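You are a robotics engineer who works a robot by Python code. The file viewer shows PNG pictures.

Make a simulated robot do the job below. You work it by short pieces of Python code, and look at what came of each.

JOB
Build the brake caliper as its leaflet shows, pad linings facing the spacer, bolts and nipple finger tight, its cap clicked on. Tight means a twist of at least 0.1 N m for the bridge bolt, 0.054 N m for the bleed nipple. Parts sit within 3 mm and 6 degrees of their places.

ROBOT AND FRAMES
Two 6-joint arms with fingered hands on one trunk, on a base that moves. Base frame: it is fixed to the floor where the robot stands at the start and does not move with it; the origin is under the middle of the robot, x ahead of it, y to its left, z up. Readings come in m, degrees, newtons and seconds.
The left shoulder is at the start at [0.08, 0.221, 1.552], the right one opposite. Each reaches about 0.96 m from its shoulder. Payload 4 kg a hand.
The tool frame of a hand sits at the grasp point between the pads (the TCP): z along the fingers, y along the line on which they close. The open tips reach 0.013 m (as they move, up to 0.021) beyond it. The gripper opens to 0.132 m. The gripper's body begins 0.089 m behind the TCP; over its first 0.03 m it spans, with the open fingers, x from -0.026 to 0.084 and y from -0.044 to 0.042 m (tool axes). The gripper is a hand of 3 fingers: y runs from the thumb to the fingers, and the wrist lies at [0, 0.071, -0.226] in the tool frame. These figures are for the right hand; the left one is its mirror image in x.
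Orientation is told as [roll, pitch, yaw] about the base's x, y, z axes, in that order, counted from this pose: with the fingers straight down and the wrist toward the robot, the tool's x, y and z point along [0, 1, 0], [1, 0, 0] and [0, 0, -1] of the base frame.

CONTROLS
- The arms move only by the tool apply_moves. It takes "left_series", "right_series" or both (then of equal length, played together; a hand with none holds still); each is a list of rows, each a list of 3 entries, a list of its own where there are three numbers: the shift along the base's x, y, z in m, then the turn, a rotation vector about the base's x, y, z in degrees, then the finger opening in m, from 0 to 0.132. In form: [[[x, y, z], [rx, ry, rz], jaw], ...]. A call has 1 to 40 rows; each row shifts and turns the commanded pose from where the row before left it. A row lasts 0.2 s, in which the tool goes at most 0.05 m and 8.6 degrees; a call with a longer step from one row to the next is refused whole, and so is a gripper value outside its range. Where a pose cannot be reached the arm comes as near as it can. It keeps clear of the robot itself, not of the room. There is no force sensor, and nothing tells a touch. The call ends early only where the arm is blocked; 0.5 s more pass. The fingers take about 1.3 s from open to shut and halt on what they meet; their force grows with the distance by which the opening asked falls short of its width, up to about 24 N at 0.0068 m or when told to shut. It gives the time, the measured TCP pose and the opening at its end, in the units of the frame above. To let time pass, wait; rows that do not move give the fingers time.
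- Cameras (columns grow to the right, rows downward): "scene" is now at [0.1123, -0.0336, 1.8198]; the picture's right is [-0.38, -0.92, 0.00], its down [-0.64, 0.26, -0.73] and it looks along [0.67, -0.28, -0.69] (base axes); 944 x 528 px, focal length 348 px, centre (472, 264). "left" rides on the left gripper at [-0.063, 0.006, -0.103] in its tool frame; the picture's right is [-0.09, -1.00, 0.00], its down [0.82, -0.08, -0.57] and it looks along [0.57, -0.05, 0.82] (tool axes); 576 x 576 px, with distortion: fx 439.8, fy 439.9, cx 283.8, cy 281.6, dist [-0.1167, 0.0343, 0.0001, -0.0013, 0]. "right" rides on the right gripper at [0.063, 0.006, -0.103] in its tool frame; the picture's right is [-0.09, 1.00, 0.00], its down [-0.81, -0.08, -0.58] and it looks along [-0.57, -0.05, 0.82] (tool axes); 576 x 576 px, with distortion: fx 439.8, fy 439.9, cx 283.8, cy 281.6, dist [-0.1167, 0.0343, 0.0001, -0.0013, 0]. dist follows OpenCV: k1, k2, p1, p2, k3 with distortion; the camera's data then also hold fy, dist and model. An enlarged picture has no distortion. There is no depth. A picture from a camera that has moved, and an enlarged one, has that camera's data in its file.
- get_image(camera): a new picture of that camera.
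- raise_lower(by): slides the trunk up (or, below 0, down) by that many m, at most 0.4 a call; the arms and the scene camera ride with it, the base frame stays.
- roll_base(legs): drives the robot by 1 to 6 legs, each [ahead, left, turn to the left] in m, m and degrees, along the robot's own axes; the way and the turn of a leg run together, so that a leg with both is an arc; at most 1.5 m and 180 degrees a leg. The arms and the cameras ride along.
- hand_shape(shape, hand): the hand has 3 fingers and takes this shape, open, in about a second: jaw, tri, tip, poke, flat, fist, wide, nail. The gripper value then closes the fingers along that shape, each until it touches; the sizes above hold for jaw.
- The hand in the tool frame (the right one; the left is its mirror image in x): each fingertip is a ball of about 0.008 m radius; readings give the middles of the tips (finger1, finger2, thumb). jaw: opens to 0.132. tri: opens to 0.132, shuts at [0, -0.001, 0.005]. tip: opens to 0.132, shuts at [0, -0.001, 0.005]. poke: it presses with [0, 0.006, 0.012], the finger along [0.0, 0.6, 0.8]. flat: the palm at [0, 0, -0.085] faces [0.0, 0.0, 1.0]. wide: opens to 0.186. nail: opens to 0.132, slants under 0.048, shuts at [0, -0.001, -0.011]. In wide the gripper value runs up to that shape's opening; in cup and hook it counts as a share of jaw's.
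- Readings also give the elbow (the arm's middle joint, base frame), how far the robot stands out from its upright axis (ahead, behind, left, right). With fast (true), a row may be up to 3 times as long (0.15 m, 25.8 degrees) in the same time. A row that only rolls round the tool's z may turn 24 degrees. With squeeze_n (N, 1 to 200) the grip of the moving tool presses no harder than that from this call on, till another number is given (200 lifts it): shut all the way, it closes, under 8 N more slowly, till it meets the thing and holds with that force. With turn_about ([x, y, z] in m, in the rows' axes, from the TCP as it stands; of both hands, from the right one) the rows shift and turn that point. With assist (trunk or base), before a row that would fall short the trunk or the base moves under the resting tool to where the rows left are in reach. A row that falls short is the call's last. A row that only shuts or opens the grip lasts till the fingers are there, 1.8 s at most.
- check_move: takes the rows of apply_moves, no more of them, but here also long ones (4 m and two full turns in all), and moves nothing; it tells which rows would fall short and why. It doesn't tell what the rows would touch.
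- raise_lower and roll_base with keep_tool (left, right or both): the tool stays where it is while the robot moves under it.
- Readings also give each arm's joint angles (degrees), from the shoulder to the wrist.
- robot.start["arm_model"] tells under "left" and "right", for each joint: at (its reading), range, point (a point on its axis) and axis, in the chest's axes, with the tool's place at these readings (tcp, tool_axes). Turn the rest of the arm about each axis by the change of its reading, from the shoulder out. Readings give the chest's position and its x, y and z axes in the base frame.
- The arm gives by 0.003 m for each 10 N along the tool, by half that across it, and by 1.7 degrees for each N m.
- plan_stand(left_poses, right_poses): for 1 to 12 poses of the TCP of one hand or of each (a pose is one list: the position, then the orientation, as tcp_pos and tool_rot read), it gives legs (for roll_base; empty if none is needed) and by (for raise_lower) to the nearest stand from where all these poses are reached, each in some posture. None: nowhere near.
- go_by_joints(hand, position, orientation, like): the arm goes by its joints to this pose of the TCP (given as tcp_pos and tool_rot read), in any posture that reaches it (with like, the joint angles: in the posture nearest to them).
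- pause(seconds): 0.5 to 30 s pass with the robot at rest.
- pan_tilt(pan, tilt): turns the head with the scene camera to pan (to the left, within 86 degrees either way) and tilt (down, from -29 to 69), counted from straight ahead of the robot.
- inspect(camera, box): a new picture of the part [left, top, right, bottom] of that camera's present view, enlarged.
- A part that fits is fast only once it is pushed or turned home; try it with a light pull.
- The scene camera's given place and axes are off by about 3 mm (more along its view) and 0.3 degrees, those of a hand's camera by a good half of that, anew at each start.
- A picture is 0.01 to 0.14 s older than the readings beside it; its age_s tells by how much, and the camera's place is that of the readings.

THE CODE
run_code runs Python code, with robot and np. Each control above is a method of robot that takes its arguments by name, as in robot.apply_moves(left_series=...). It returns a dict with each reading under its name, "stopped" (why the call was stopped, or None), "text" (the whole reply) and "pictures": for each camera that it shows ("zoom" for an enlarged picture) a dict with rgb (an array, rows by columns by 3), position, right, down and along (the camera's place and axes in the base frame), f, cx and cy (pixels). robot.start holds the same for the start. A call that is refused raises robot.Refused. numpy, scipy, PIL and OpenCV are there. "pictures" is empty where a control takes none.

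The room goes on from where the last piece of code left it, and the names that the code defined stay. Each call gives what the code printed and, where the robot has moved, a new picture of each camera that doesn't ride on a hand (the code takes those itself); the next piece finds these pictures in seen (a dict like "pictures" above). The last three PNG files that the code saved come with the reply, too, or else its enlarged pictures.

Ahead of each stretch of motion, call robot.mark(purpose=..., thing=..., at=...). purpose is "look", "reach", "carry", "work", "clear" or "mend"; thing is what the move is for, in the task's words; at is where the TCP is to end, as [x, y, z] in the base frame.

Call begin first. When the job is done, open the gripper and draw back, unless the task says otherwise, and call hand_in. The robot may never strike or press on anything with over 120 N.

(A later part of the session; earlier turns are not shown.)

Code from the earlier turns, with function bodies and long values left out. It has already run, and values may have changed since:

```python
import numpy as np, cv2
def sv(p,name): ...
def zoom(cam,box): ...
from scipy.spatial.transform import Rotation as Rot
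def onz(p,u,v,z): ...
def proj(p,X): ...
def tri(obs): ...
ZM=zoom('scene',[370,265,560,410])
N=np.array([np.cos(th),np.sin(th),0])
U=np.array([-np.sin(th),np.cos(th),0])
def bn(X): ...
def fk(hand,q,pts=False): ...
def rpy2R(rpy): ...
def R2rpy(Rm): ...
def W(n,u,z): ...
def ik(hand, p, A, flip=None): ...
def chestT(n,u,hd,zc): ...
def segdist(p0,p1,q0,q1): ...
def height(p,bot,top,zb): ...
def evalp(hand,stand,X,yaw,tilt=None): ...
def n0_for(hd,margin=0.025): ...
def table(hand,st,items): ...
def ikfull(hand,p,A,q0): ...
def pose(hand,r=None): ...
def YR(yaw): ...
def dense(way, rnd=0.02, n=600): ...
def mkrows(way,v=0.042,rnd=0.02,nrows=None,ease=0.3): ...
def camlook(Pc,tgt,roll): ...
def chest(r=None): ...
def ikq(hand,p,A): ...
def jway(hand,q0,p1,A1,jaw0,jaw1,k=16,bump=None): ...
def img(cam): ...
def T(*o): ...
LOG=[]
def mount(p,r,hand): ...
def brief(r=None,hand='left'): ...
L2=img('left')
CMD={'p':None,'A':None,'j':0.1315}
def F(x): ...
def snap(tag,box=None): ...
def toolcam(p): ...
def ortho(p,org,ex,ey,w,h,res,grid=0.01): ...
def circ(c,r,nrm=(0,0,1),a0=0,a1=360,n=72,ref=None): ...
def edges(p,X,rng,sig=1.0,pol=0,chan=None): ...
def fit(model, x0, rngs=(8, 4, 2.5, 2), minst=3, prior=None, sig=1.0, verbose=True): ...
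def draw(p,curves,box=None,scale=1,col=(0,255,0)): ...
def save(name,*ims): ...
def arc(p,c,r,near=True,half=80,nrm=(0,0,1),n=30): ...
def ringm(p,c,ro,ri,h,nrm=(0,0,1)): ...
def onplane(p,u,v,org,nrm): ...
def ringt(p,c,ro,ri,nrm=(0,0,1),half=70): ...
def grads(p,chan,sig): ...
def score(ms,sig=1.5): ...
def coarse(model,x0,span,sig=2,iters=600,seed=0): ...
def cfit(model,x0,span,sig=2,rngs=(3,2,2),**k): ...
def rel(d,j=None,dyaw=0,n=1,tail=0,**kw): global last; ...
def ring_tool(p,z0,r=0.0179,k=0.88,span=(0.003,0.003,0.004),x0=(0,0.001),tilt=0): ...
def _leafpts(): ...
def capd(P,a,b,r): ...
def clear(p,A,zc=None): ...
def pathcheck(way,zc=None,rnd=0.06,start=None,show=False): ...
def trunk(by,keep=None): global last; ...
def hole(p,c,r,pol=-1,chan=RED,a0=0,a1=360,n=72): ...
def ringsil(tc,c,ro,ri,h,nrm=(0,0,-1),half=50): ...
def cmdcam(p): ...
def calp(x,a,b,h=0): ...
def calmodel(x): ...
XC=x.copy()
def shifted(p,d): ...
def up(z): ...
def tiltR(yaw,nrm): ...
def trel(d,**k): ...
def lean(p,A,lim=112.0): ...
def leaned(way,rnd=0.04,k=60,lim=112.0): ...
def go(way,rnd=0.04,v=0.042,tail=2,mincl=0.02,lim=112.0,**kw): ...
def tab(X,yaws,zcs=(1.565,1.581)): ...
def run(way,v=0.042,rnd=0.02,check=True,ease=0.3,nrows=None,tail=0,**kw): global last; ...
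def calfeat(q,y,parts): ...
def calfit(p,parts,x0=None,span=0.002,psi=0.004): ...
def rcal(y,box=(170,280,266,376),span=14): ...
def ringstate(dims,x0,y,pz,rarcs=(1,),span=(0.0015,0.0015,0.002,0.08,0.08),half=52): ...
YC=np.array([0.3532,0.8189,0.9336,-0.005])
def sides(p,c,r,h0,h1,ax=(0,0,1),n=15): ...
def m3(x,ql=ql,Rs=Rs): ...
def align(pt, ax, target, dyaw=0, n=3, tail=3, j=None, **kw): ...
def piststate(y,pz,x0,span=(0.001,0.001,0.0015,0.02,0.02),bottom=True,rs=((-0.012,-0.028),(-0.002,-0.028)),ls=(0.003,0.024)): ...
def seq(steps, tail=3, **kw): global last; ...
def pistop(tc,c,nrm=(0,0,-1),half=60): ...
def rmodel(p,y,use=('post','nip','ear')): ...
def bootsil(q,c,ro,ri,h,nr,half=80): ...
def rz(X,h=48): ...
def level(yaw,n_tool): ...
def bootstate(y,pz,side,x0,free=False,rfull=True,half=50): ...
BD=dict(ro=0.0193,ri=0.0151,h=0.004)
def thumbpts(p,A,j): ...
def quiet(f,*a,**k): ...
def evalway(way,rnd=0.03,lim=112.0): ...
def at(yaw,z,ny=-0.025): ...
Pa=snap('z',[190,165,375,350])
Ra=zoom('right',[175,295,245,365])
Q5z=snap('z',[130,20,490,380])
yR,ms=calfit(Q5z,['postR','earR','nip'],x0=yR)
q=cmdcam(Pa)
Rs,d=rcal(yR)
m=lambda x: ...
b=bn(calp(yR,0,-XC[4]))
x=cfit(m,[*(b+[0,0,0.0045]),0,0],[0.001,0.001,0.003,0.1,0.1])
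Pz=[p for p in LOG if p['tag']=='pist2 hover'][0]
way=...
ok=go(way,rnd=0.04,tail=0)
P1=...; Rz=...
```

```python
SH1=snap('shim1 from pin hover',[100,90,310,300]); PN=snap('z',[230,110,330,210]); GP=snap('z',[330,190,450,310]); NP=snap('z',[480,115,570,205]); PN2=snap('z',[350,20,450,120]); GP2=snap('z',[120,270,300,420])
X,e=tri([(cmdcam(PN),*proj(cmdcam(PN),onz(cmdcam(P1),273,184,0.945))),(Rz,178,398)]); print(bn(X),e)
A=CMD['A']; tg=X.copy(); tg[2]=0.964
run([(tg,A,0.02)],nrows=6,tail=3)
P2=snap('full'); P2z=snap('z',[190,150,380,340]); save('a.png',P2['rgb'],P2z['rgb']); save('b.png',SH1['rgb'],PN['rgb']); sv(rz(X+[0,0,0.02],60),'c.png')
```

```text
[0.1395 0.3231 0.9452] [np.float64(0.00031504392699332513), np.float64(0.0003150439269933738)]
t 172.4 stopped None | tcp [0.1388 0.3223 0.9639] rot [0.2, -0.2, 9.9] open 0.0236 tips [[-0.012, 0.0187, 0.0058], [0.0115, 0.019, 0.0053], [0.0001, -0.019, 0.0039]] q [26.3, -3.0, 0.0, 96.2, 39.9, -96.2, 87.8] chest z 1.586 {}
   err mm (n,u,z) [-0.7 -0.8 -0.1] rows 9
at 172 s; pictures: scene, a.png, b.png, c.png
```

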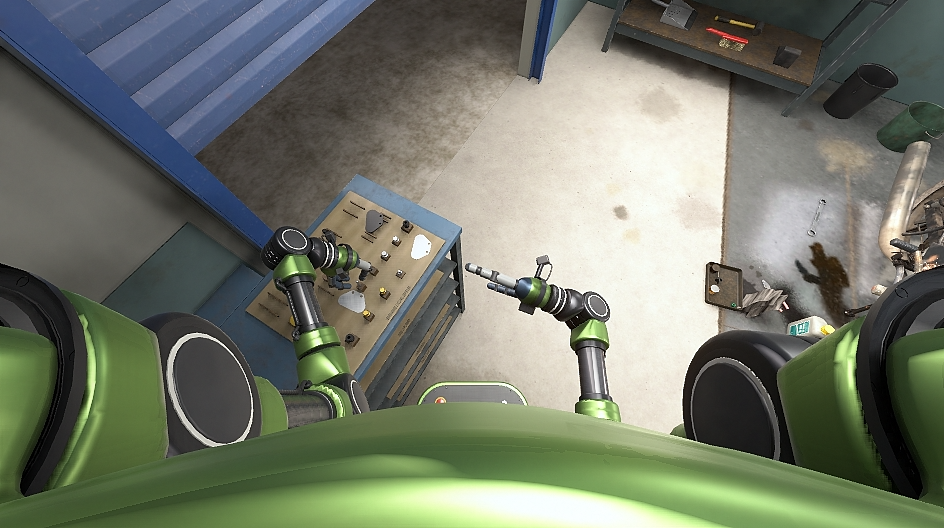

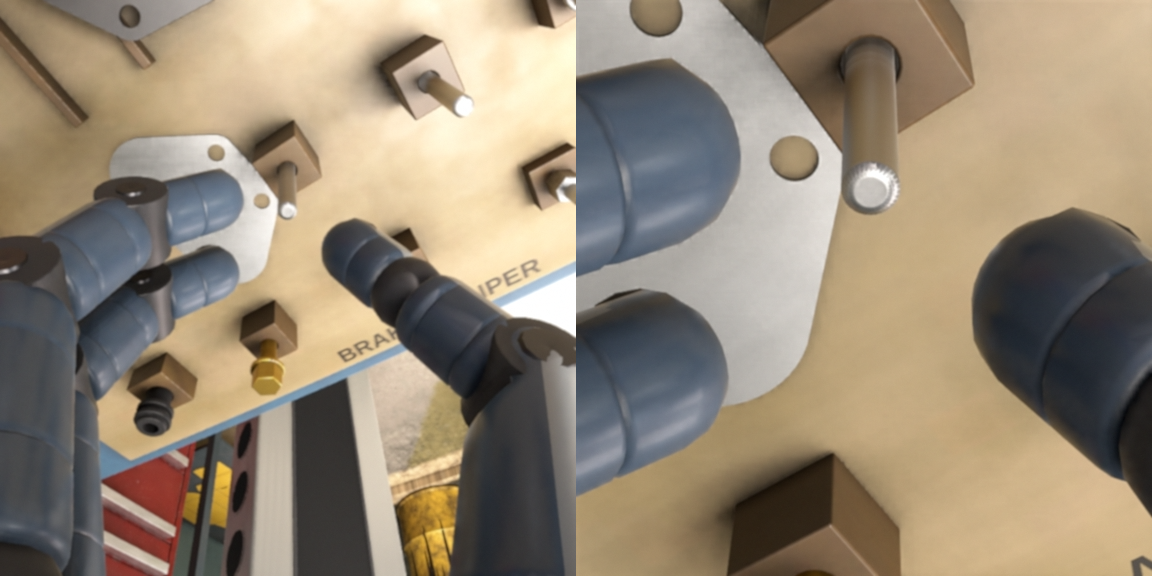

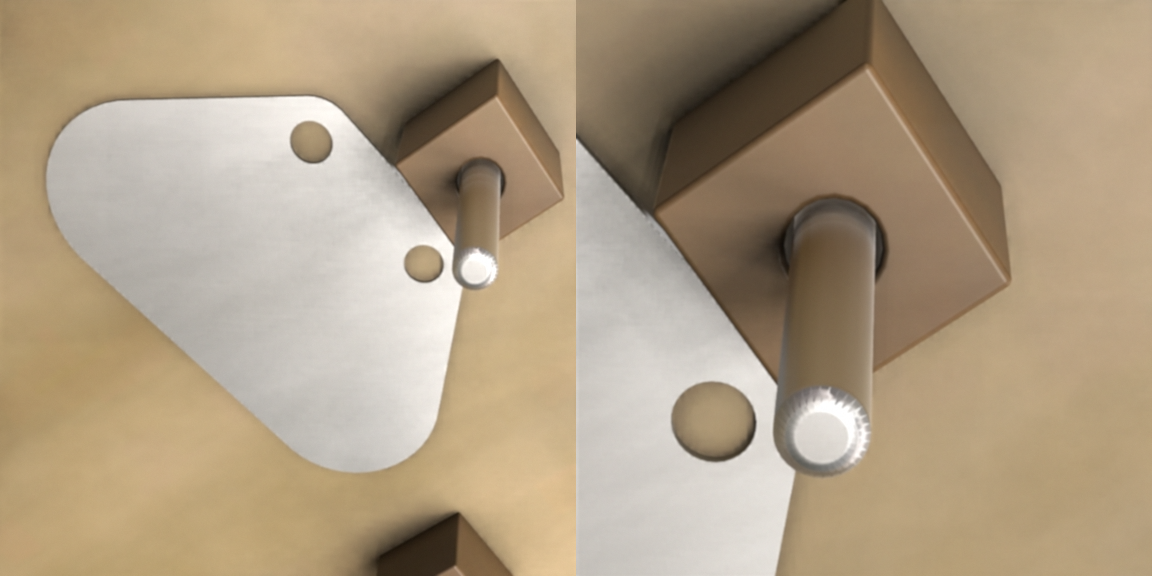

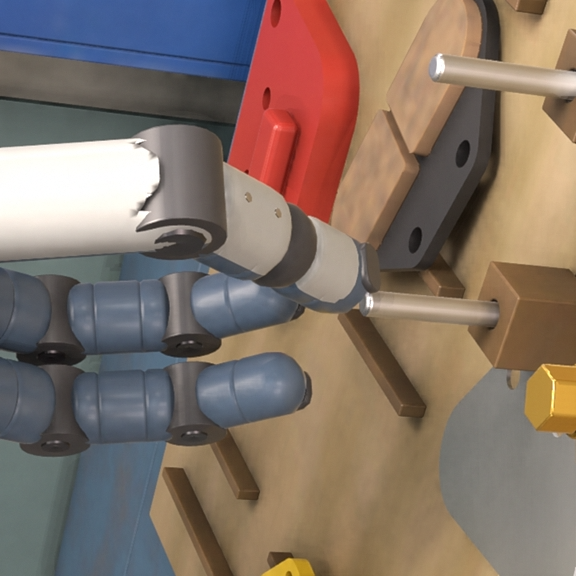

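```python
Rz=rz(X+[0,0,0.02],60); P2z=snap('z',[240,160,340,260]); q=cmdcam(P2z)
def pinm(p,top,ax,R_,h0,h1,topc=True):
    ax=np.array(ax,float)/np.linalg.norm(ax); o=sides(p,top,R_,-h0,-h1,ax,n=25)
    if topc: o+=[(p,arc(p,top-0.001*ax,R_,False,75,ax,n=20))]
    return o
m=lambda x: pinm(q,W(*x[:3]),x[3]*N+x[4]*U+[0,0,1],x[5],0.002,0.028)+pinm(shifted(Rz,x[6:8]),W(*x[:3]),x[3]*N+x[4]*U+[0,0,1],x[5],0.004,0.028,False)
x=cfit(m,[*bn(X),0,0,0.003,0,0],[0.002,0.002,0,0.04,0.04,0.0003,0,8],sig=1.5); print(x)
top=W(*x[:3]); PINR=x[5]
save('b.png',draw(q,[a[1] for a in m(x)[:3]]),draw(shifted(Rz,x[6:8]),[a[1] for a in m(x)[3:]]))
A=CMD['A']; ax=x[3]*N+x[4]*U+[0,0,1]; g=top-0.008*ax
tg=g-A@np.array([-0.0055,0.0003,0.0025])
run([(np.r_[tg[:2],0.957],A,0.016),(tg,A,0.016)],nrows=5,tail=3,rnd=0.004)
P3=snap('full'); P3z=snap('z',[200,150,370,320]); save('a.png',P3['rgb'],P3z['rgb']); sv(rz(top,45),'c.png')
```

```text
fit med px 0.28, inliers 89/120
[ 0.1393  0.3221  0.9452 -0.0027  0.0075  0.003   0.     -4.7051]
t 174.2 stopped None | tcp [0.1342 0.3255 0.9412] rot [0.2, -0.2, 9.9] open 0.0148 tips [[-0.0127, 0.0163, 0.0052], [0.0118, 0.0164, 0.0051], [0.0002, -0.0172, 0.0043]] q [26.2, -3.5, 0.0, 92.7, 39.7, -93.1, 85.3] chest z 1.586 {}
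   err mm (n,u,z) [-0.7  0.1  1.5] rows 8
at 174 s; pictures: scene, b.png, a.png, c.png
```

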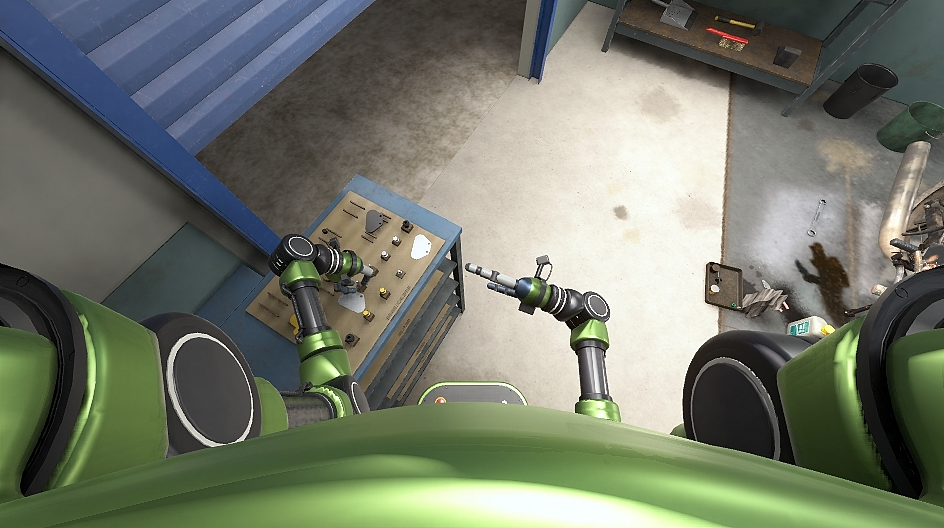

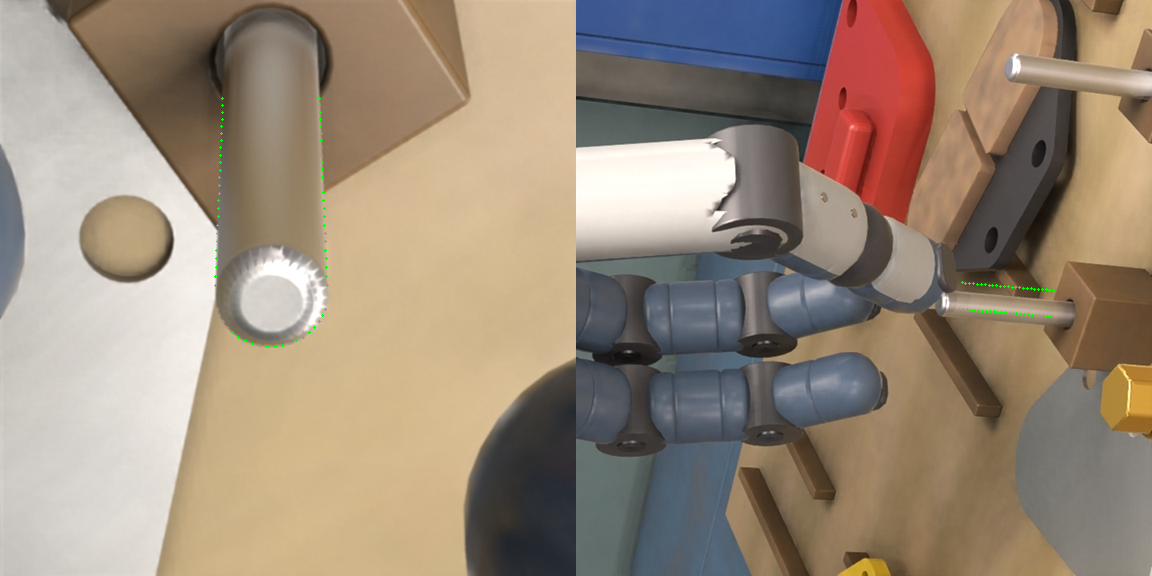

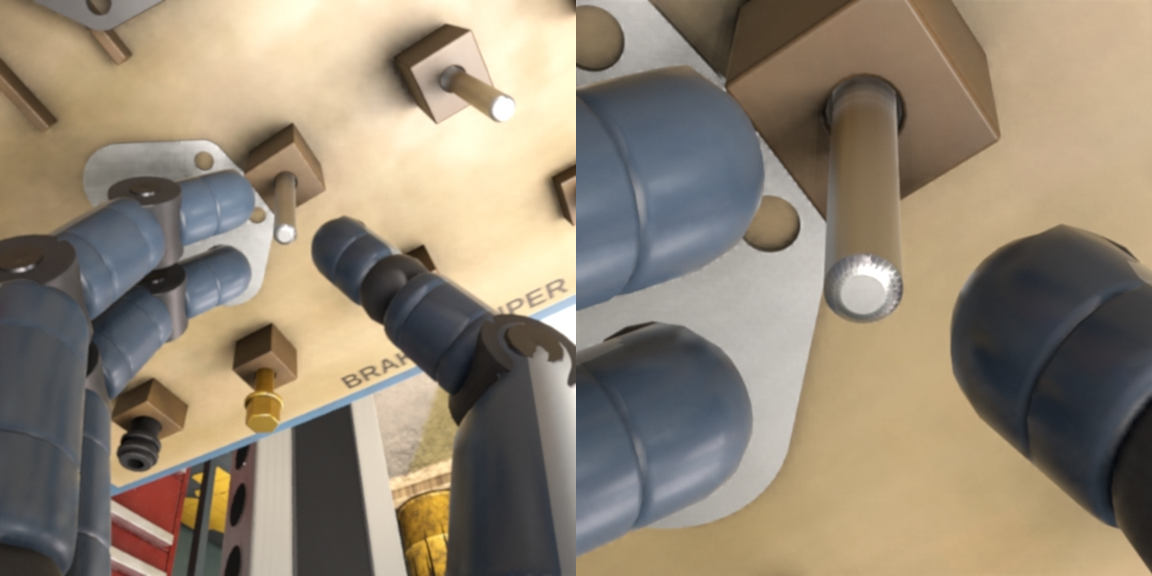

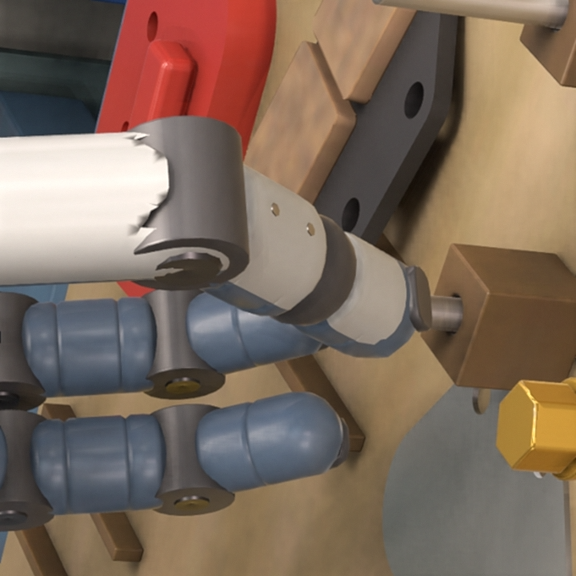

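```python
tc=toolcam(P3z); m=lambda x: pinm(tc,np.array(x[:3]),[0,0,-1],0.003,0.002,0.028)
x=cfit(m,[-0.0055,0.0003,-0.0045],[0.002,0.002,0],sig=1.5); print(x)
rel([0,0,0],j=0.0,squeeze_n=24,tail=1)
P4=snap('full'); P4z=snap('z',[200,150,370,320]); save('a.png',P4['rgb'],P4z['rgb']); sv(rz(top,45),'c.png')
```

```text
fit med px 0.25, inliers 56/70
[-0.0057  0.0002 -0.0045]
t 175.7 stopped None | tcp [0.1354 0.3276 0.9398] rot [0.3, -0.2, 10.0] open 0.0 tips [[-0.0113, 0.0025, 0.0036], [0.012, 0.0031, 0.0027], [-0.0005, 0.004, -0.0016]] q [26.3, -3.5, 0.0, 92.7, 39.6, -93.1, 85.3] chest z 1.5857 {}
   err mm [0.5 2.3 0.1]
at 176 s; pictures: scene, a.png, c.png
```

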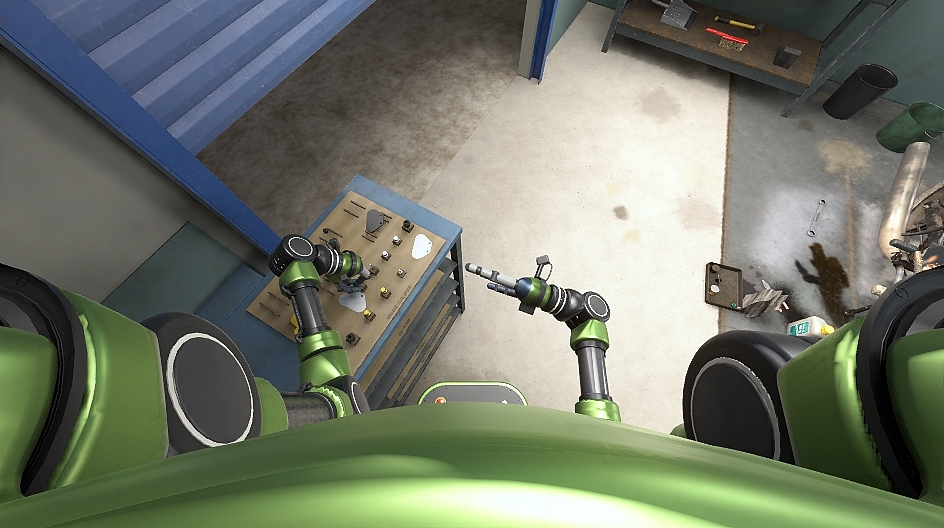

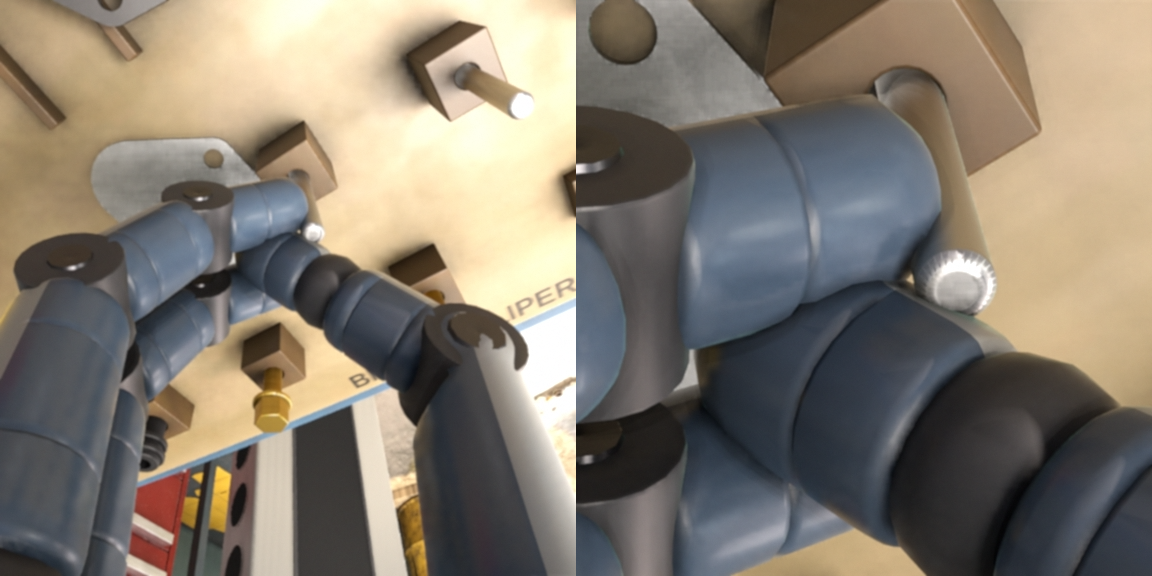

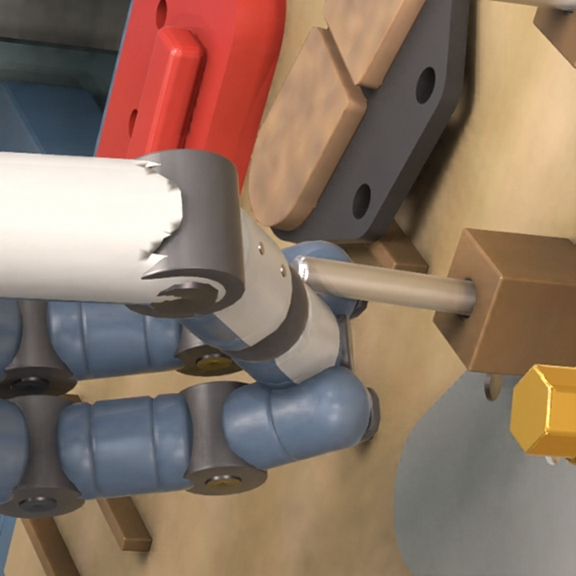

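```python
robot.mark(purpose='mend',thing='pad pin',at=F(CMD['p']))
rel([0,0,0],j=0.012,tail=2)
P3z=snap('z',[200,150,370,320]); tc=toolcam(P3z); m=lambda x: pinm(tc,np.array(x[:3]),[x[3],x[4],-1],0.003,0.002,0.028)
x=cfit(m,[-0.0055,0.0003,-0.0045,0,0],[0.003,0.003,0,0,0.05],sig=1.5); print(x)
if abs(x[0]+0.0057)<0.0015 and abs(x[1]-0.0003)<0.0015:
    rel([0,0,0],j=0.001,tail=3)
P4=snap('full'); P4z=snap('z',[200,150,370,320]); save('a.png',draw(tc,[a[1] for a in m(x)]),P4z['rgb']); sv(rz(top,45),'c.png')
```

```text
t 177.0 stopped None | tcp [0.1341 0.326  0.9408] rot [0.2, -0.2, 9.9] open 0.0124 tips [[-0.0123, 0.014, 0.0051], [0.012, 0.0137, 0.0057], [0.0002, -0.0151, 0.0045]] q [26.2, -3.5, 0.0, 92.7, 39.7, -93.1, 85.3] chest z 1.5858 {}
   err mm [-0.9  0.6  1.1]
  fit med px 0.26, inliers 57/70
[-0.0054 -0.0011 -0.0045  0.     -0.0015]
t 178.8 stopped None | tcp [0.1354 0.3282 0.9396] rot [0.3, -0.3, 10.1] open 0.0 tips [[-0.0123, 0.003, 0.0032], [0.0118, 0.0029, 0.0034], [-0.0008, 0.0033, -0.003]] q [26.4, -3.5, 0.0, 92.7, 39.5, -93.1, 85.3] chest z 1.5844 {}
   err mm [ 0.5  2.9 -0.1]
at 179 s; pictures: scene, a.png, c.png
```

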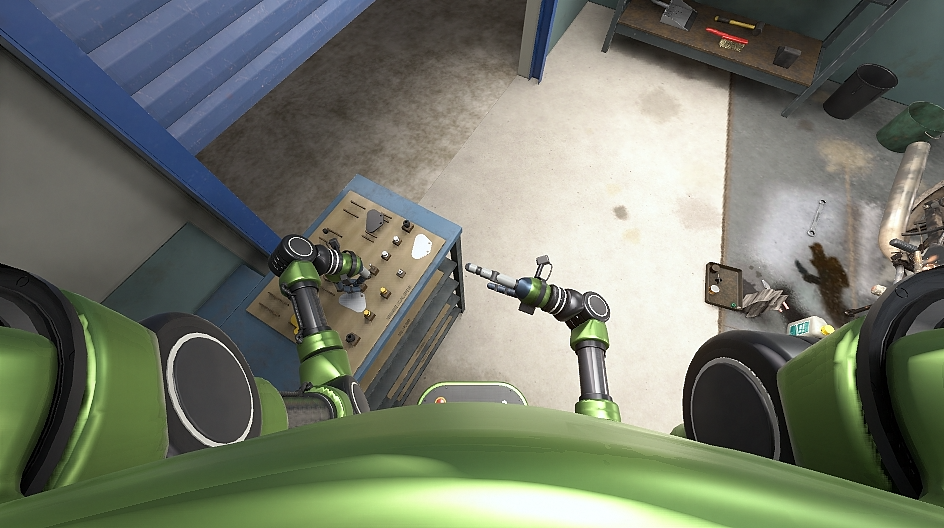

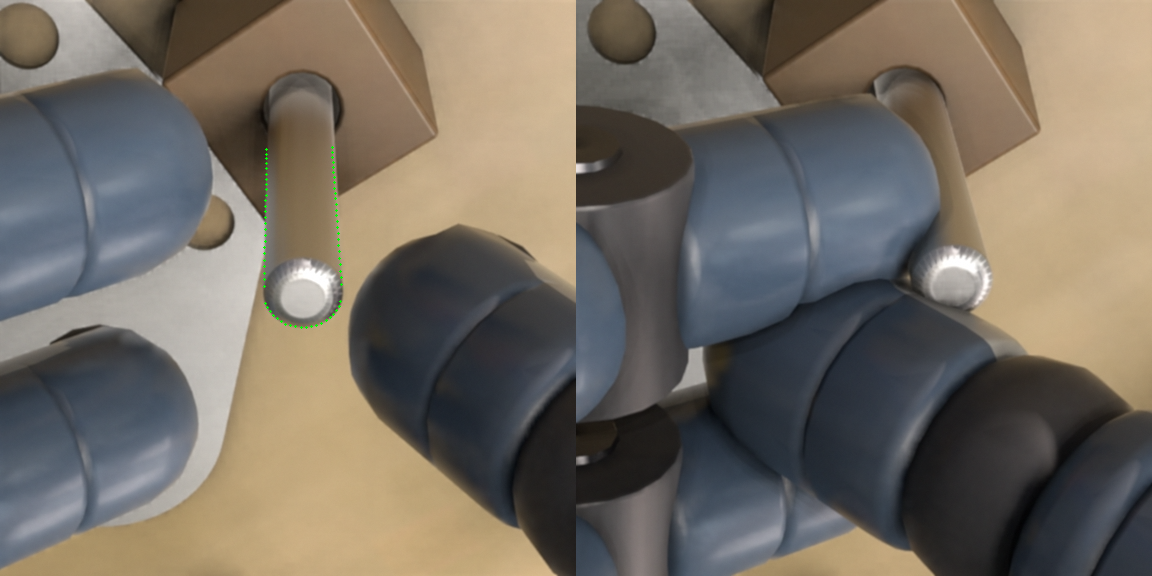

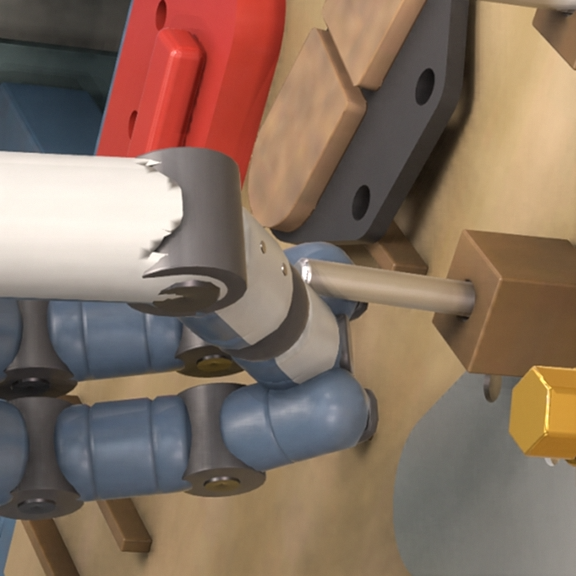

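```python
rel([0,0,0],j=0.016,tail=2)
Ph=[p for p in LOG if p['tag']=='pin1 hover'][0]; qh=cmdcam(Ph)
Rf=zoom('right',[290,0,490,200]); Rg=zoom('right',[280,150,480,350])
save('a.png',Rf['rgb'],Rg['rgb']); save('b.png',GP['rgb'],GP2['rgb'])
print(T((qh,397,279),(L2,63,146)),T((qh,259,349),(ZM,351,303)),T((qh,397,279),(ZM,435,328)),T((qh,545,178),(L2,96,256)))
```

```text
t 180.2 stopped None | tcp [0.136  0.3259 0.9404] rot [0.2, -0.2, 9.9] open 0.0165 tips [[-0.0119, 0.0166, 0.0056], [0.012, 0.0165, 0.0053], [-0.0005, -0.017, 0.0043]] q [26.2, -3.5, 0.0, 92.7, 39.7, -93.1, 85.3] chest z 1.5856 {}
   err mm [1.1 0.6 0.7]
(array([0.0674, 0.3071, 0.9287]), array([0.6, 0.6])) (array([0.0688, 0.3788, 0.9315]), array([2., 2.])) (array([0.0681, 0.3055, 0.9302]), array([1.2, 1.2])) (array([0.066 , 0.2305, 0.9105]), array([0.9, 0.9]))
at 180 s; pictures: scene, a.png, b.png
```

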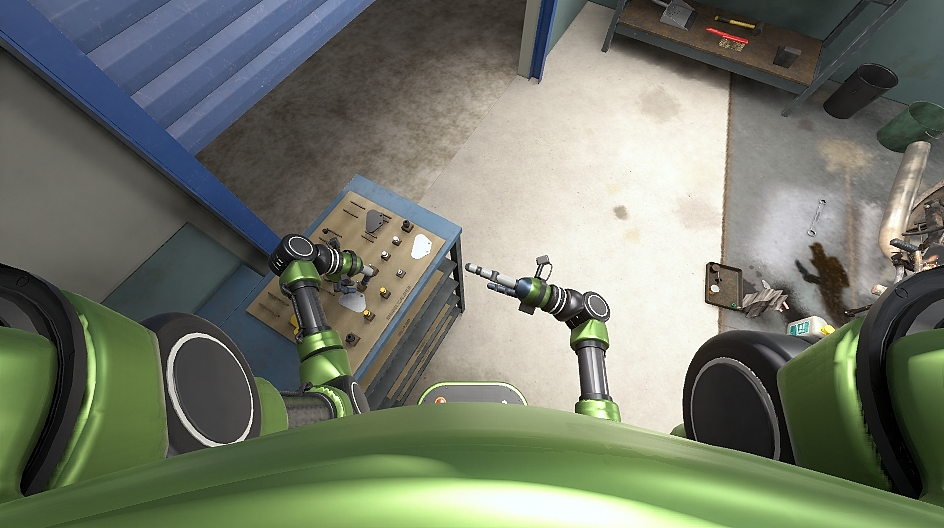

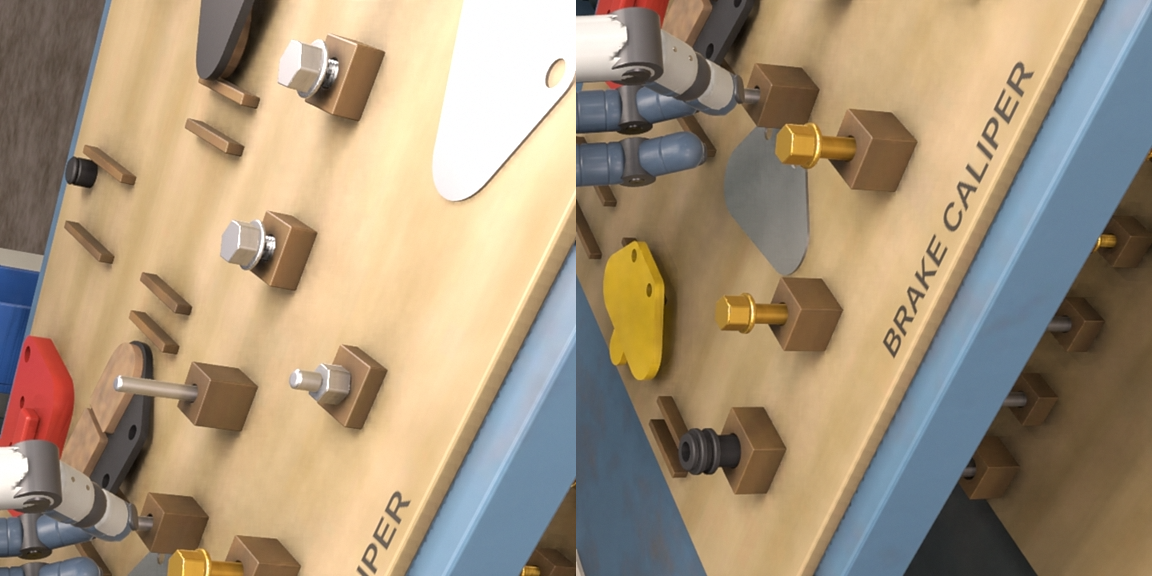

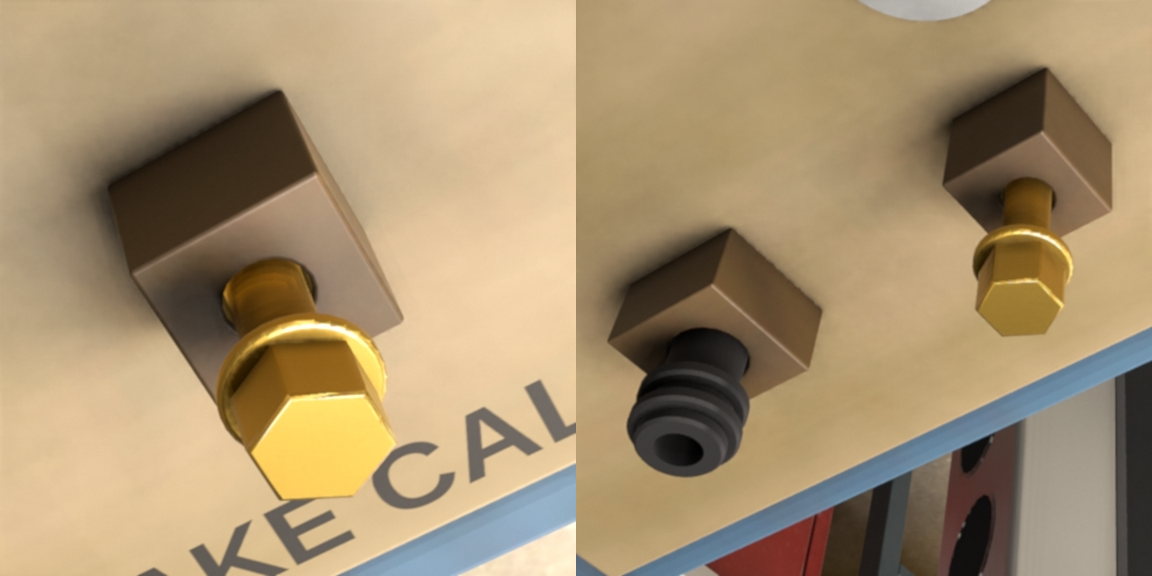

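```python
import inspect as _i
ps=img('scene'); pl=img('left'); pr=img('right')
sv(ps,'s.png'); sv(pl,'l.png'); sv(pr,'r.png')
import dis
print(W(0,0,0),W(1,0,0),W(0,1,0))
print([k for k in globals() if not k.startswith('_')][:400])
print(len(LOG), type(LOG), (list(LOG.keys()) if isinstance(LOG,dict) else None))
```

```text
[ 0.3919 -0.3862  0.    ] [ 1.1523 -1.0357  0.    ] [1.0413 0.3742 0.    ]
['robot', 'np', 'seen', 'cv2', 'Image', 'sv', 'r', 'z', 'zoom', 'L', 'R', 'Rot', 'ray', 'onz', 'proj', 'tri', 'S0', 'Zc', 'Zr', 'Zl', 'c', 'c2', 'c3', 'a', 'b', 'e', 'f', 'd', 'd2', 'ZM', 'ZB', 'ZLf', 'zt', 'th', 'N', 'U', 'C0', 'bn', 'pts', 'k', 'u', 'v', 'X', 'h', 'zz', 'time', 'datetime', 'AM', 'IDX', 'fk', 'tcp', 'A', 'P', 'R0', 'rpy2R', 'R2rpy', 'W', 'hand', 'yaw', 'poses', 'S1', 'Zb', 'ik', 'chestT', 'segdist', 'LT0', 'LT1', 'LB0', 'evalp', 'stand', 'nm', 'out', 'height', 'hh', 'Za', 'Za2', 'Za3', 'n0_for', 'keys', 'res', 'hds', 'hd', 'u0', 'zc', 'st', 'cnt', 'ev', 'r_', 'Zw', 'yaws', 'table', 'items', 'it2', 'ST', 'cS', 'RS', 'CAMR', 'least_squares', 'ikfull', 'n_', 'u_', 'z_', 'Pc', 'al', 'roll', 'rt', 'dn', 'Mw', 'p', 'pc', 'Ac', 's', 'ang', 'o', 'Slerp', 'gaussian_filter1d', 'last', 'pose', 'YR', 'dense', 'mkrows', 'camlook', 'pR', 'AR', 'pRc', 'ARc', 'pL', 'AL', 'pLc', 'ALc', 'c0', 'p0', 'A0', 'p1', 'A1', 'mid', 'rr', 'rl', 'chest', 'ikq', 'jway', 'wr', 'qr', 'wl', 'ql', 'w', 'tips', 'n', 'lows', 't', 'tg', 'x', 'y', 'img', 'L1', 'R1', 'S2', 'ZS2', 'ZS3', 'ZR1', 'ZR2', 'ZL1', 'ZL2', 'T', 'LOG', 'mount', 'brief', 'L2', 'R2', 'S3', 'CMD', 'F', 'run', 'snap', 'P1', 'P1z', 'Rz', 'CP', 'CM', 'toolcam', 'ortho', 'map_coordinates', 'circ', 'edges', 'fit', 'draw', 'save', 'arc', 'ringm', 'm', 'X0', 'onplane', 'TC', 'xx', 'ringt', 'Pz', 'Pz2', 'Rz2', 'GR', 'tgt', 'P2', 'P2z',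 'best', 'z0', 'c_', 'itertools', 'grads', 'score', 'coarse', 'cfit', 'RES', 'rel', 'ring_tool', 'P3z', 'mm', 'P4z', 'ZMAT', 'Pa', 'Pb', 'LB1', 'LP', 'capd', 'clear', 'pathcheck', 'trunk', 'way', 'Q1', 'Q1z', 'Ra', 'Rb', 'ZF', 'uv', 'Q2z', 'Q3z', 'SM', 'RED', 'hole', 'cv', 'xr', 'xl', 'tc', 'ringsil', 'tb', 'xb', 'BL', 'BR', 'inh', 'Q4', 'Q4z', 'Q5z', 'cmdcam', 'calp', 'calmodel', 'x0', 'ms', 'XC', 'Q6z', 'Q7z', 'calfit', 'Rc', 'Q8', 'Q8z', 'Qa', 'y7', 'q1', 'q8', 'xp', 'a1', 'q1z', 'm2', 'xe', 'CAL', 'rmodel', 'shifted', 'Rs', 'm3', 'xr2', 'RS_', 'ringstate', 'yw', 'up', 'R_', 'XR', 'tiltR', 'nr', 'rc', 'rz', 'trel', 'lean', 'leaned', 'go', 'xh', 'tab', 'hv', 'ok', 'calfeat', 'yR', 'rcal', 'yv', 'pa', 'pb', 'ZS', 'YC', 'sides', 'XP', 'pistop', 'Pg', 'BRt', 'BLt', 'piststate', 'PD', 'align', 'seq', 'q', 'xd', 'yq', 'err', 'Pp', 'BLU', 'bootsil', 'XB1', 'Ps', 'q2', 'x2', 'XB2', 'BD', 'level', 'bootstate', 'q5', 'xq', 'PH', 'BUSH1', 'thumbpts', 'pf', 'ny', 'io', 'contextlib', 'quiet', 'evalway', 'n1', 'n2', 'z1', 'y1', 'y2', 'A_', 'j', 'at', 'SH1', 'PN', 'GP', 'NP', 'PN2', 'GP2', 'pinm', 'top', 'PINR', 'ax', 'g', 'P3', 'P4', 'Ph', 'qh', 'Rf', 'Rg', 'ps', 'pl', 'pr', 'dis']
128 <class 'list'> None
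at 180 s; pictures: s.png, l.png, r.png
```

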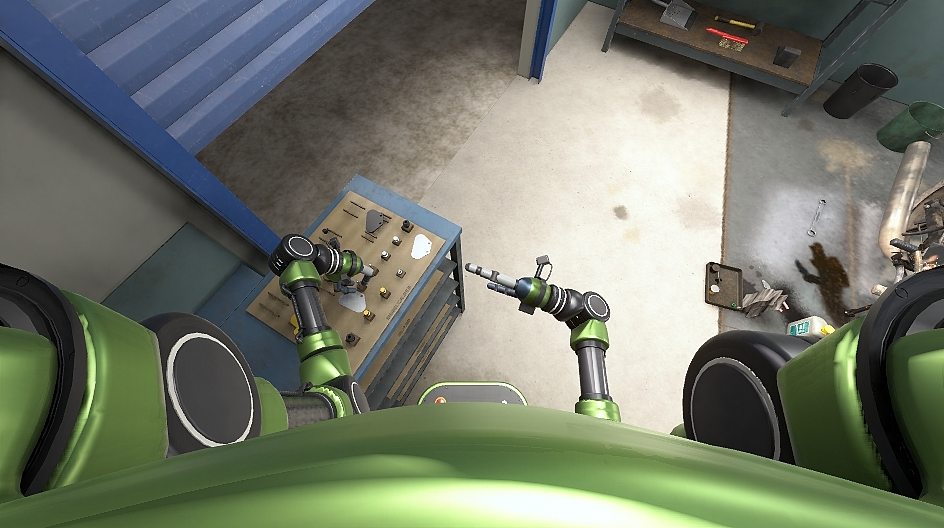

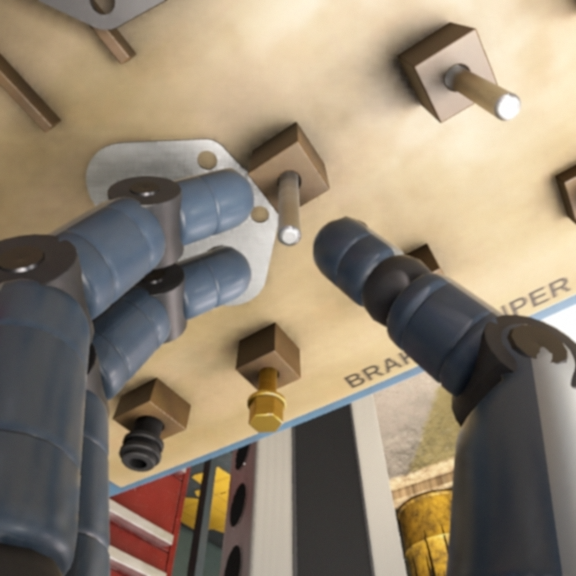

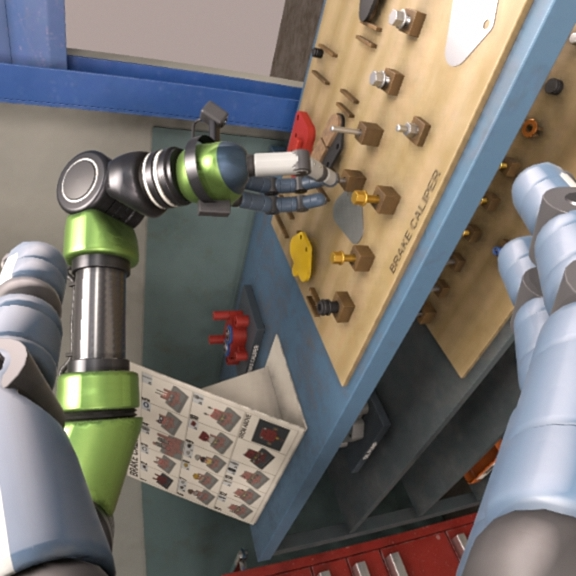

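```python
NV=W(1,0,0)-W(0,0,0); UV=W(0,1,0)-W(0,0,0); ZV=np.array([0,0,1.])
def SR(h,pitch,roll=0):
    h_=np.radians(h);p_=np.radians(pitch)
    fw=np.cos(h_)*NV+np.sin(h_)*UV
    z=np.cos(p_)*fw-np.sin(p_)*ZV
    y=np.cross(ZV,fw)
    x=np.cross(y,z)
    A=np.c_[x,y,z]
    if roll: A=Rot.from_rotvec(np.radians(roll)*fw).as_matrix()@A
    return A
def handsph(j):
    S=[]
    def link(a,b,r0,r1,n=6):
        for t in np.linspace(0,1,n): S.append([*(np.array(a)*(1-t)+np.array(b)*t),r0*(1-t)+r1*t])
    d=j/2-0.0105
    for x in(-0.012,0.012):
        b=(x,0.0185+d,0.005);D=(x,0.035+d*.85,-0.013);P_=(x,0.046+d*.5,-0.046);B=(x,0.029,-0.092)
        link(b,D,0.008,0.0095);link(D,P_,0.0095,0.011);link(P_,B,0.011,0.012)
    b=(0,-0.019-d,0.004);D=(0,-0.032-d*.85,-0.0135);P_=(0,-0.055-d*.5,-0.043);B=(0,-0.032,-0.092)
    link(b,D,0.008,0.0095);link(D,P_,0.0095,0.012);link(P_,B,0.012,0.014)
    for y in(-0.02,0,0.02): link((0,y,-0.115),(0,y+0.01,-0.13),0.03,0.034,2)
    link((0,0.02,-0.14),(0,0.071,-0.226),0.042,0.048);S.append([0,0.071,-0.226,0.06])
    S.append([-0.063,0.006,-0.115,0.025])
    return np.array(S)
OBS={'gp1':(0.069,0.38,0.0085,0.935),'gp2':(0.068,0.306,0.0085,0.935),'nip':(0.066,0.2305,0.008,0.917),'b1':(0.139,0.21,0.01,0.92),'b2':(0.139,0.15,0.01,0.92),
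'bush1':(0.0708,0.4543,0.009,0.927),'bush2':(0.14,0.09,0.009,0.927),'blk1':(0.1393,0.3221,0.0135,0.910),'blk2':(0.139,0.267,0.0135,0.910),'pin1':(0.1393,0.3221,0.003,0.9452),'pin2':(0.139,0.267,0.003,0.945),
'pad1':(0.238,0.317,0.04,0.912),'cap':(0.355,0.231,0.007,0.905),'mat':(0.2,0.3,0.4,0.892)}
def cb(dn,du,h=0): return bn(calp(YC,dn,du,h))
print(cb(0,0),cb(0.0289,0.0139),cb(0.0289,-0.0139))
for nm,(a,b,r_,h_) in {'postR':(0.0388,-0.0378,0.0095,0.033),'postL':(0.0388,0.0378,0.0095,0.033),'pisR':(0,-0.0204,0.0193,0.0067),'pisL':(0,0.0204,0.0193,0.0067),'cal':(0,0,0.07,0)}.items():
    c_=cb(a,b,h_);OBS[nm]=(c_[0],c_[1],r_,c_[2])
def hclear(p,A,j,skip=(),sph=None,obs=None):
    S=handsph(j) if sph is None else sph
    Pw=p+S[:,:3]@A.T; o=W(0,0,0); nn=(Pw-o)@NV;uu=(Pw-o)@UV;zz=Pw[:,2]
    out={}
    for k,(a,b,r_,zt_) in (obs or OBS).items():
        if k in skip: continue
        dr=np.maximum(np.hypot(nn-a,uu-b)-r_,0);dz=np.maximum(zz-zt_,0)
        out[k]=float(np.min(np.hypot(dr,dz)-S[:,3]))
    return sorted(out.items(),key=lambda t:t[1])
p=CMD['p'];A=CMD['A']
print(ik('left',p,A)); print(ikq('left',p,A)); print(clear(p,A)); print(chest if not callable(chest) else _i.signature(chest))
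import dis
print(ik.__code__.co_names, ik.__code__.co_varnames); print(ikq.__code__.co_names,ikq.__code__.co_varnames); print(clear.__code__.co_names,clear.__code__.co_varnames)
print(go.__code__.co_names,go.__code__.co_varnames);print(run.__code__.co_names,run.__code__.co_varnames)
print(robot.start['arm_model']['left'])
```

```text
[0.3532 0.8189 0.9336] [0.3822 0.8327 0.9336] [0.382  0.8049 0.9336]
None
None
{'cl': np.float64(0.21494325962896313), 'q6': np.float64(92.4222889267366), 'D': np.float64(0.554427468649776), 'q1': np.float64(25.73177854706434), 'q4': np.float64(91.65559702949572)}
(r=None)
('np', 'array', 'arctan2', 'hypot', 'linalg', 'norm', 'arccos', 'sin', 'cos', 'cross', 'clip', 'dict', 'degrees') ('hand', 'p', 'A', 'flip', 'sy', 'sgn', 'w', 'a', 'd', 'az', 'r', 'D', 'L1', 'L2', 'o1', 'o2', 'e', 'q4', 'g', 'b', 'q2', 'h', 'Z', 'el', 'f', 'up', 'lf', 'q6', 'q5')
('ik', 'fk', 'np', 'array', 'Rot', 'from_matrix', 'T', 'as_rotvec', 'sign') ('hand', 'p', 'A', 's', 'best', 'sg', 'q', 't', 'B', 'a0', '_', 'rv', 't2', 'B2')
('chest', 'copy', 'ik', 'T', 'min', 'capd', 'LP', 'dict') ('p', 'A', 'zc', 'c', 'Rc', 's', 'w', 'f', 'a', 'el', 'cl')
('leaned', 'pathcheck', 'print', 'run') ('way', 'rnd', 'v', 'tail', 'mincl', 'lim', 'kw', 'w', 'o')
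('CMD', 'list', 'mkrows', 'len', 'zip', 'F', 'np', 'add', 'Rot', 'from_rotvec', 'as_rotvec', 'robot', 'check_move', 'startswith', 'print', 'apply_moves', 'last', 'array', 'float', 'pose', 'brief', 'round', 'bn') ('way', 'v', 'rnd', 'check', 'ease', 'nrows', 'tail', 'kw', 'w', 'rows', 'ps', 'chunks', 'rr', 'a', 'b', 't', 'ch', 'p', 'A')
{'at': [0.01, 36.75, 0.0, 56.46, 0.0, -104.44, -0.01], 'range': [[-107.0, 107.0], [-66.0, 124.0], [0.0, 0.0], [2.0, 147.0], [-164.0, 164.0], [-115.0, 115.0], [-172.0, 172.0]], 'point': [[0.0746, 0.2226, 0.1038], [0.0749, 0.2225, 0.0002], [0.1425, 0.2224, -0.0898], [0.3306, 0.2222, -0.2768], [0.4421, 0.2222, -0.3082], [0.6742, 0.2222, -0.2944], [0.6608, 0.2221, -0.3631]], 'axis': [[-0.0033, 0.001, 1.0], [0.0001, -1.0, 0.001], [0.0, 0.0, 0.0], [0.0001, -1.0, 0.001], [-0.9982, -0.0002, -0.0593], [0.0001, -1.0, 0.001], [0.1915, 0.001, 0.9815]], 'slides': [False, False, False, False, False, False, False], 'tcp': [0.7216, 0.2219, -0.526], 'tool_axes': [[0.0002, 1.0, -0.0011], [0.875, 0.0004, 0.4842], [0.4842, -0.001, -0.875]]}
at 180 s; pictures: none, as the robot has not moved
```

```python
c_,Rc_=chest()
def qof(p,A,zc=None):
    c,Rc=chest(); c=c.copy()
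    if zc: c[2]=zc
    return ikq('left',Rc.T@(p-c),Rc.T@A)
print(qof(CMD['p'],CMD['A']), ik('left',Rc_.T@(CMD['p']-c_),Rc_.T@CMD['A']))
def row(X,h,pt,j,skip,zc=None):
    A=SR(h,pt); p=X-0.005*A[:,2]
    cl=clear(p,A,zc); hc=hclear(p,A,j,skip)
    q=qof(p,A,zc)
    print(h,pt,None if cl is None else 'cl %.3f q6 %.0f D %.3f'%(cl['cl'],cl['q6'],cl['D']), [(k,round(v*1000,1)) for k,v in hc[:3]], None if q is None else np.round(q).astype(int).tolist())
print('pin1')
for h in(-110,-90,-60,-30,-15,0,15,30,60):
    row(W(0.1393,0.3221,0.9305),h,20,0.016,('pin1','blk1'))
print('pin2')
for h in(-110,-90,-60,-30,-15,0,15,30,60):
    row(W(0.139,0.267,0.9305),h,20,0.016,('pin1','pin2','blk2'))
for nm,du in(('R',-0.0139),('L',0.0139)):
    print(nm)
    for h in(60,70,80,90,100,110,120):
        row(calp(YC,0.0289,du,0.029),h,20,0.012,(),1.5)
```

```text
[ 25.7318  -2.7594   0.      91.6556  40.0627 -92.4223  85.434 ] {'q1': np.float64(25.73177854706434), 'q2': np.float64(-2.7593568930666583), 'q4': np.float64(91.65559702949572), 'q6': np.float64(92.4222889267366), 'q5': np.float64(-40.06273956013357), 'w': array([ 0.4012,  0.3794, -0.4198]), 'el': array([ 0.0938,  0.2313, -0.3764]), 'f': array([ 0.9007,  0.4341, -0.0193]), 'a': array([ 0.2279, -0.6041, -0.7637]), 'up': array([0.0174, 0.0084, 0.9998]), 'D': np.float64(0.554427468649776)}
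pin1
-110 20 cl 0.115 q6 117 D 0.705 [('pad1', 14.6), ('gp1', 17.4), ('mat', 19.2)] [48, 18, 0, 36, 44, -117, -41]
-90 20 cl 0.095 q6 110 D 0.665 [('gp1', 5.2), ('mat', 19.2), ('pad1', 24.1)] [52, 2, 0, 58, 58, -110, -27]
-60 20 cl 0.088 q6 84 D 0.615 [('gp1', 9.8), ('gp2', 9.9), ('bush1', 11.9)] [50, -15, 0, 75, 76, -84, -16]
-30 20 cl 0.173 q6 33 D 0.593 [('gp2', -0.1), ('gp1', 5.0), ('mat', 19.2)] [19, -25, 0, 81, 116, -33, -26]
-15 20 cl 0.227 q6 19 D 0.596 [('gp1', -2.0), ('gp2', 5.9), ('mat', 19.2)] [-4, -23, 0, 81, -159, -19, -95]
0 20 cl 0.245 q6 36 D 0.608 [('gp1', 0.3), ('gp2', 14.1), ('pin2', 17.5)] [-18, -18, 0, 77, -108, -36, -135]
15 20 cl 0.252 q6 53 D 0.629 [('pin2', 6.0), ('gp1', 10.0), ('gp2', 15.1)] [-23, -10, 0, 71, -93, -53, -141]
30 20 cl 0.264 q6 67 D 0.655 [('pin2', -6.9), ('gp2', 0.1), ('blk2', 18.2)] [-23, -1, 0, 62, -85, -67, -141]
60 20 cl 0.339 q6 85 D 0.715 [('gp2', -9.2), ('pin2', 7.9), ('mat', 19.2)] [-18, 23, 0, 27, -75, -85, -127]
pin2
-110 20 cl 0.152 q6 110 D 0.714 [('pad1', 13.3), ('mat', 19.2), ('gp2', 22.8)] [41, 22, 0, 28, 49, -110, -39]
-90 20 cl 0.134 q6 103 D 0.671 [('gp2', 3.4), ('pad1', 17.3), ('mat', 19.2)] [43, 4, 0, 55, 64, -103, -23]
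-60 20 cl 0.142 q6 72 D 0.621 [('gp2', 4.9), ('gp1', 5.8), ('blk1', 9.6)] [36, -13, 0, 73, 82, -72, -14]
-30 20 cl 0.220 q6 23 D 0.604 [('blk1', 6.1), ('gp2', 13.4), ('gp1', 15.0)] [6, -20, 0, 78, 132, -23, -35]
-15 20 cl 0.243 q6 20 D 0.611 [('gp2', 1.8), ('blk1', 7.9), ('nip', 19.0)] [-11, -17, 0, 76, -138, -20, -114]
0 20 cl 0.253 q6 38 D 0.628 [('gp2', -5.9), ('blk1', 13.5), ('b1', 18.4)] [-20, -10, 0, 71, -104, -38, -138]
15 20 cl 0.263 q6 54 D 0.652 [('gp2', -6.2), ('b1', 12.3), ('mat', 19.2)] [-24, -2, 0, 63, -92, -54, -141]
30 20 cl 0.293 q6 67 D 0.682 [('gp2', 7.1), ('b1', 9.7), ('mat', 19.2)] [-24, 9, 0, 50, -86, -67, -138]
60 20 None [('nip', 10.3), ('b1', 14.4), ('mat', 19.2)] None
R
60 20 cl 0.004 q6 10 D 0.570 [('postR', -8.9), ('pisR', 3.0), ('cal', 9.7)] [72, -5, 0, 88, -39, -10, 143]
70 20 cl 0.029 q6 22 D 0.585 [('postR', -8.5), ('pisR', 3.0), ('cal', 9.7)] [67, -1, 0, 84, -69, -22, 176]
80 20 cl 0.046 q6 35 D 0.605 [('postR', -4.5), ('pisR', 3.0), ('cal', 9.7)] [63, 4, 0, 78, -76, -35, -174]
90 20 cl 0.056 q6 47 D 0.629 [('postR', -0.1), ('pisR', 3.0), ('cal', 9.7)] [61, 9, 0, 71, -78, -47, -168]
100 20 cl 0.062 q6 57 D 0.656 [('pisR', 3.0), ('postR', 4.1), ('cal', 9.7)] [60, 16, 0, 61, -80, -57, -162]
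110 20 cl 0.062 q6 66 D 0.685 [('pisR', 3.0), ('postR', 8.0), ('cal', 9.7)] [59, 25, 0, 49, -81, -66, -155]
120 20 cl 0.059 q6 73 D 0.715 [('pisR', 3.0), ('postR', 4.7), ('cal', 9.7)] [60, 37, 0, 27, -81, -73, -144]
L
60 20 cl -0.017 q6 8 D 0.574 [('postR', -3.6), ('pisL', 3.0), ('postL', 8.3)] [76, -4, 0, 87, -13, -8, 117]
70 20 cl 0.008 q6 18 D 0.588 [('postR', 2.0), ('pisL', 3.0), ('pisR', 8.6)] [71, -1, 0, 83, -65, -18, 171]
80 20 cl 0.027 q6 31 D 0.606 [('pisL', 3.0), ('pisR', 6.7), ('postR', 9.6)] [67, 4, 0, 78, -75, -31, -176]
90 20 cl 0.039 q6 43 D 0.630 [('pisL', 3.0), ('pisR', 5.9), ('postL', 7.7)] [64, 10, 0, 70, -78, -43, -169]
100 20 cl 0.045 q6 54 D 0.657 [('pisL', 3.1), ('postL', 5.2), ('pisR', 5.2)] [63, 17, 0, 61, -80, -54, -162]
110 20 cl 0.046 q6 63 D 0.685 [('postL', 2.7), ('pisL', 3.6), ('pisR', 5.0)] [62, 25, 0, 48, -81, -63, -155]
120 20 cl 0.043 q6 70 D 0.715 [('postL', 0.2), ('postR', 3.5), ('pisL', 4.6)] [63, 37, 0, 27, -82, -70, -144]
at 180 s; pictures: none, as the robot has not moved
```

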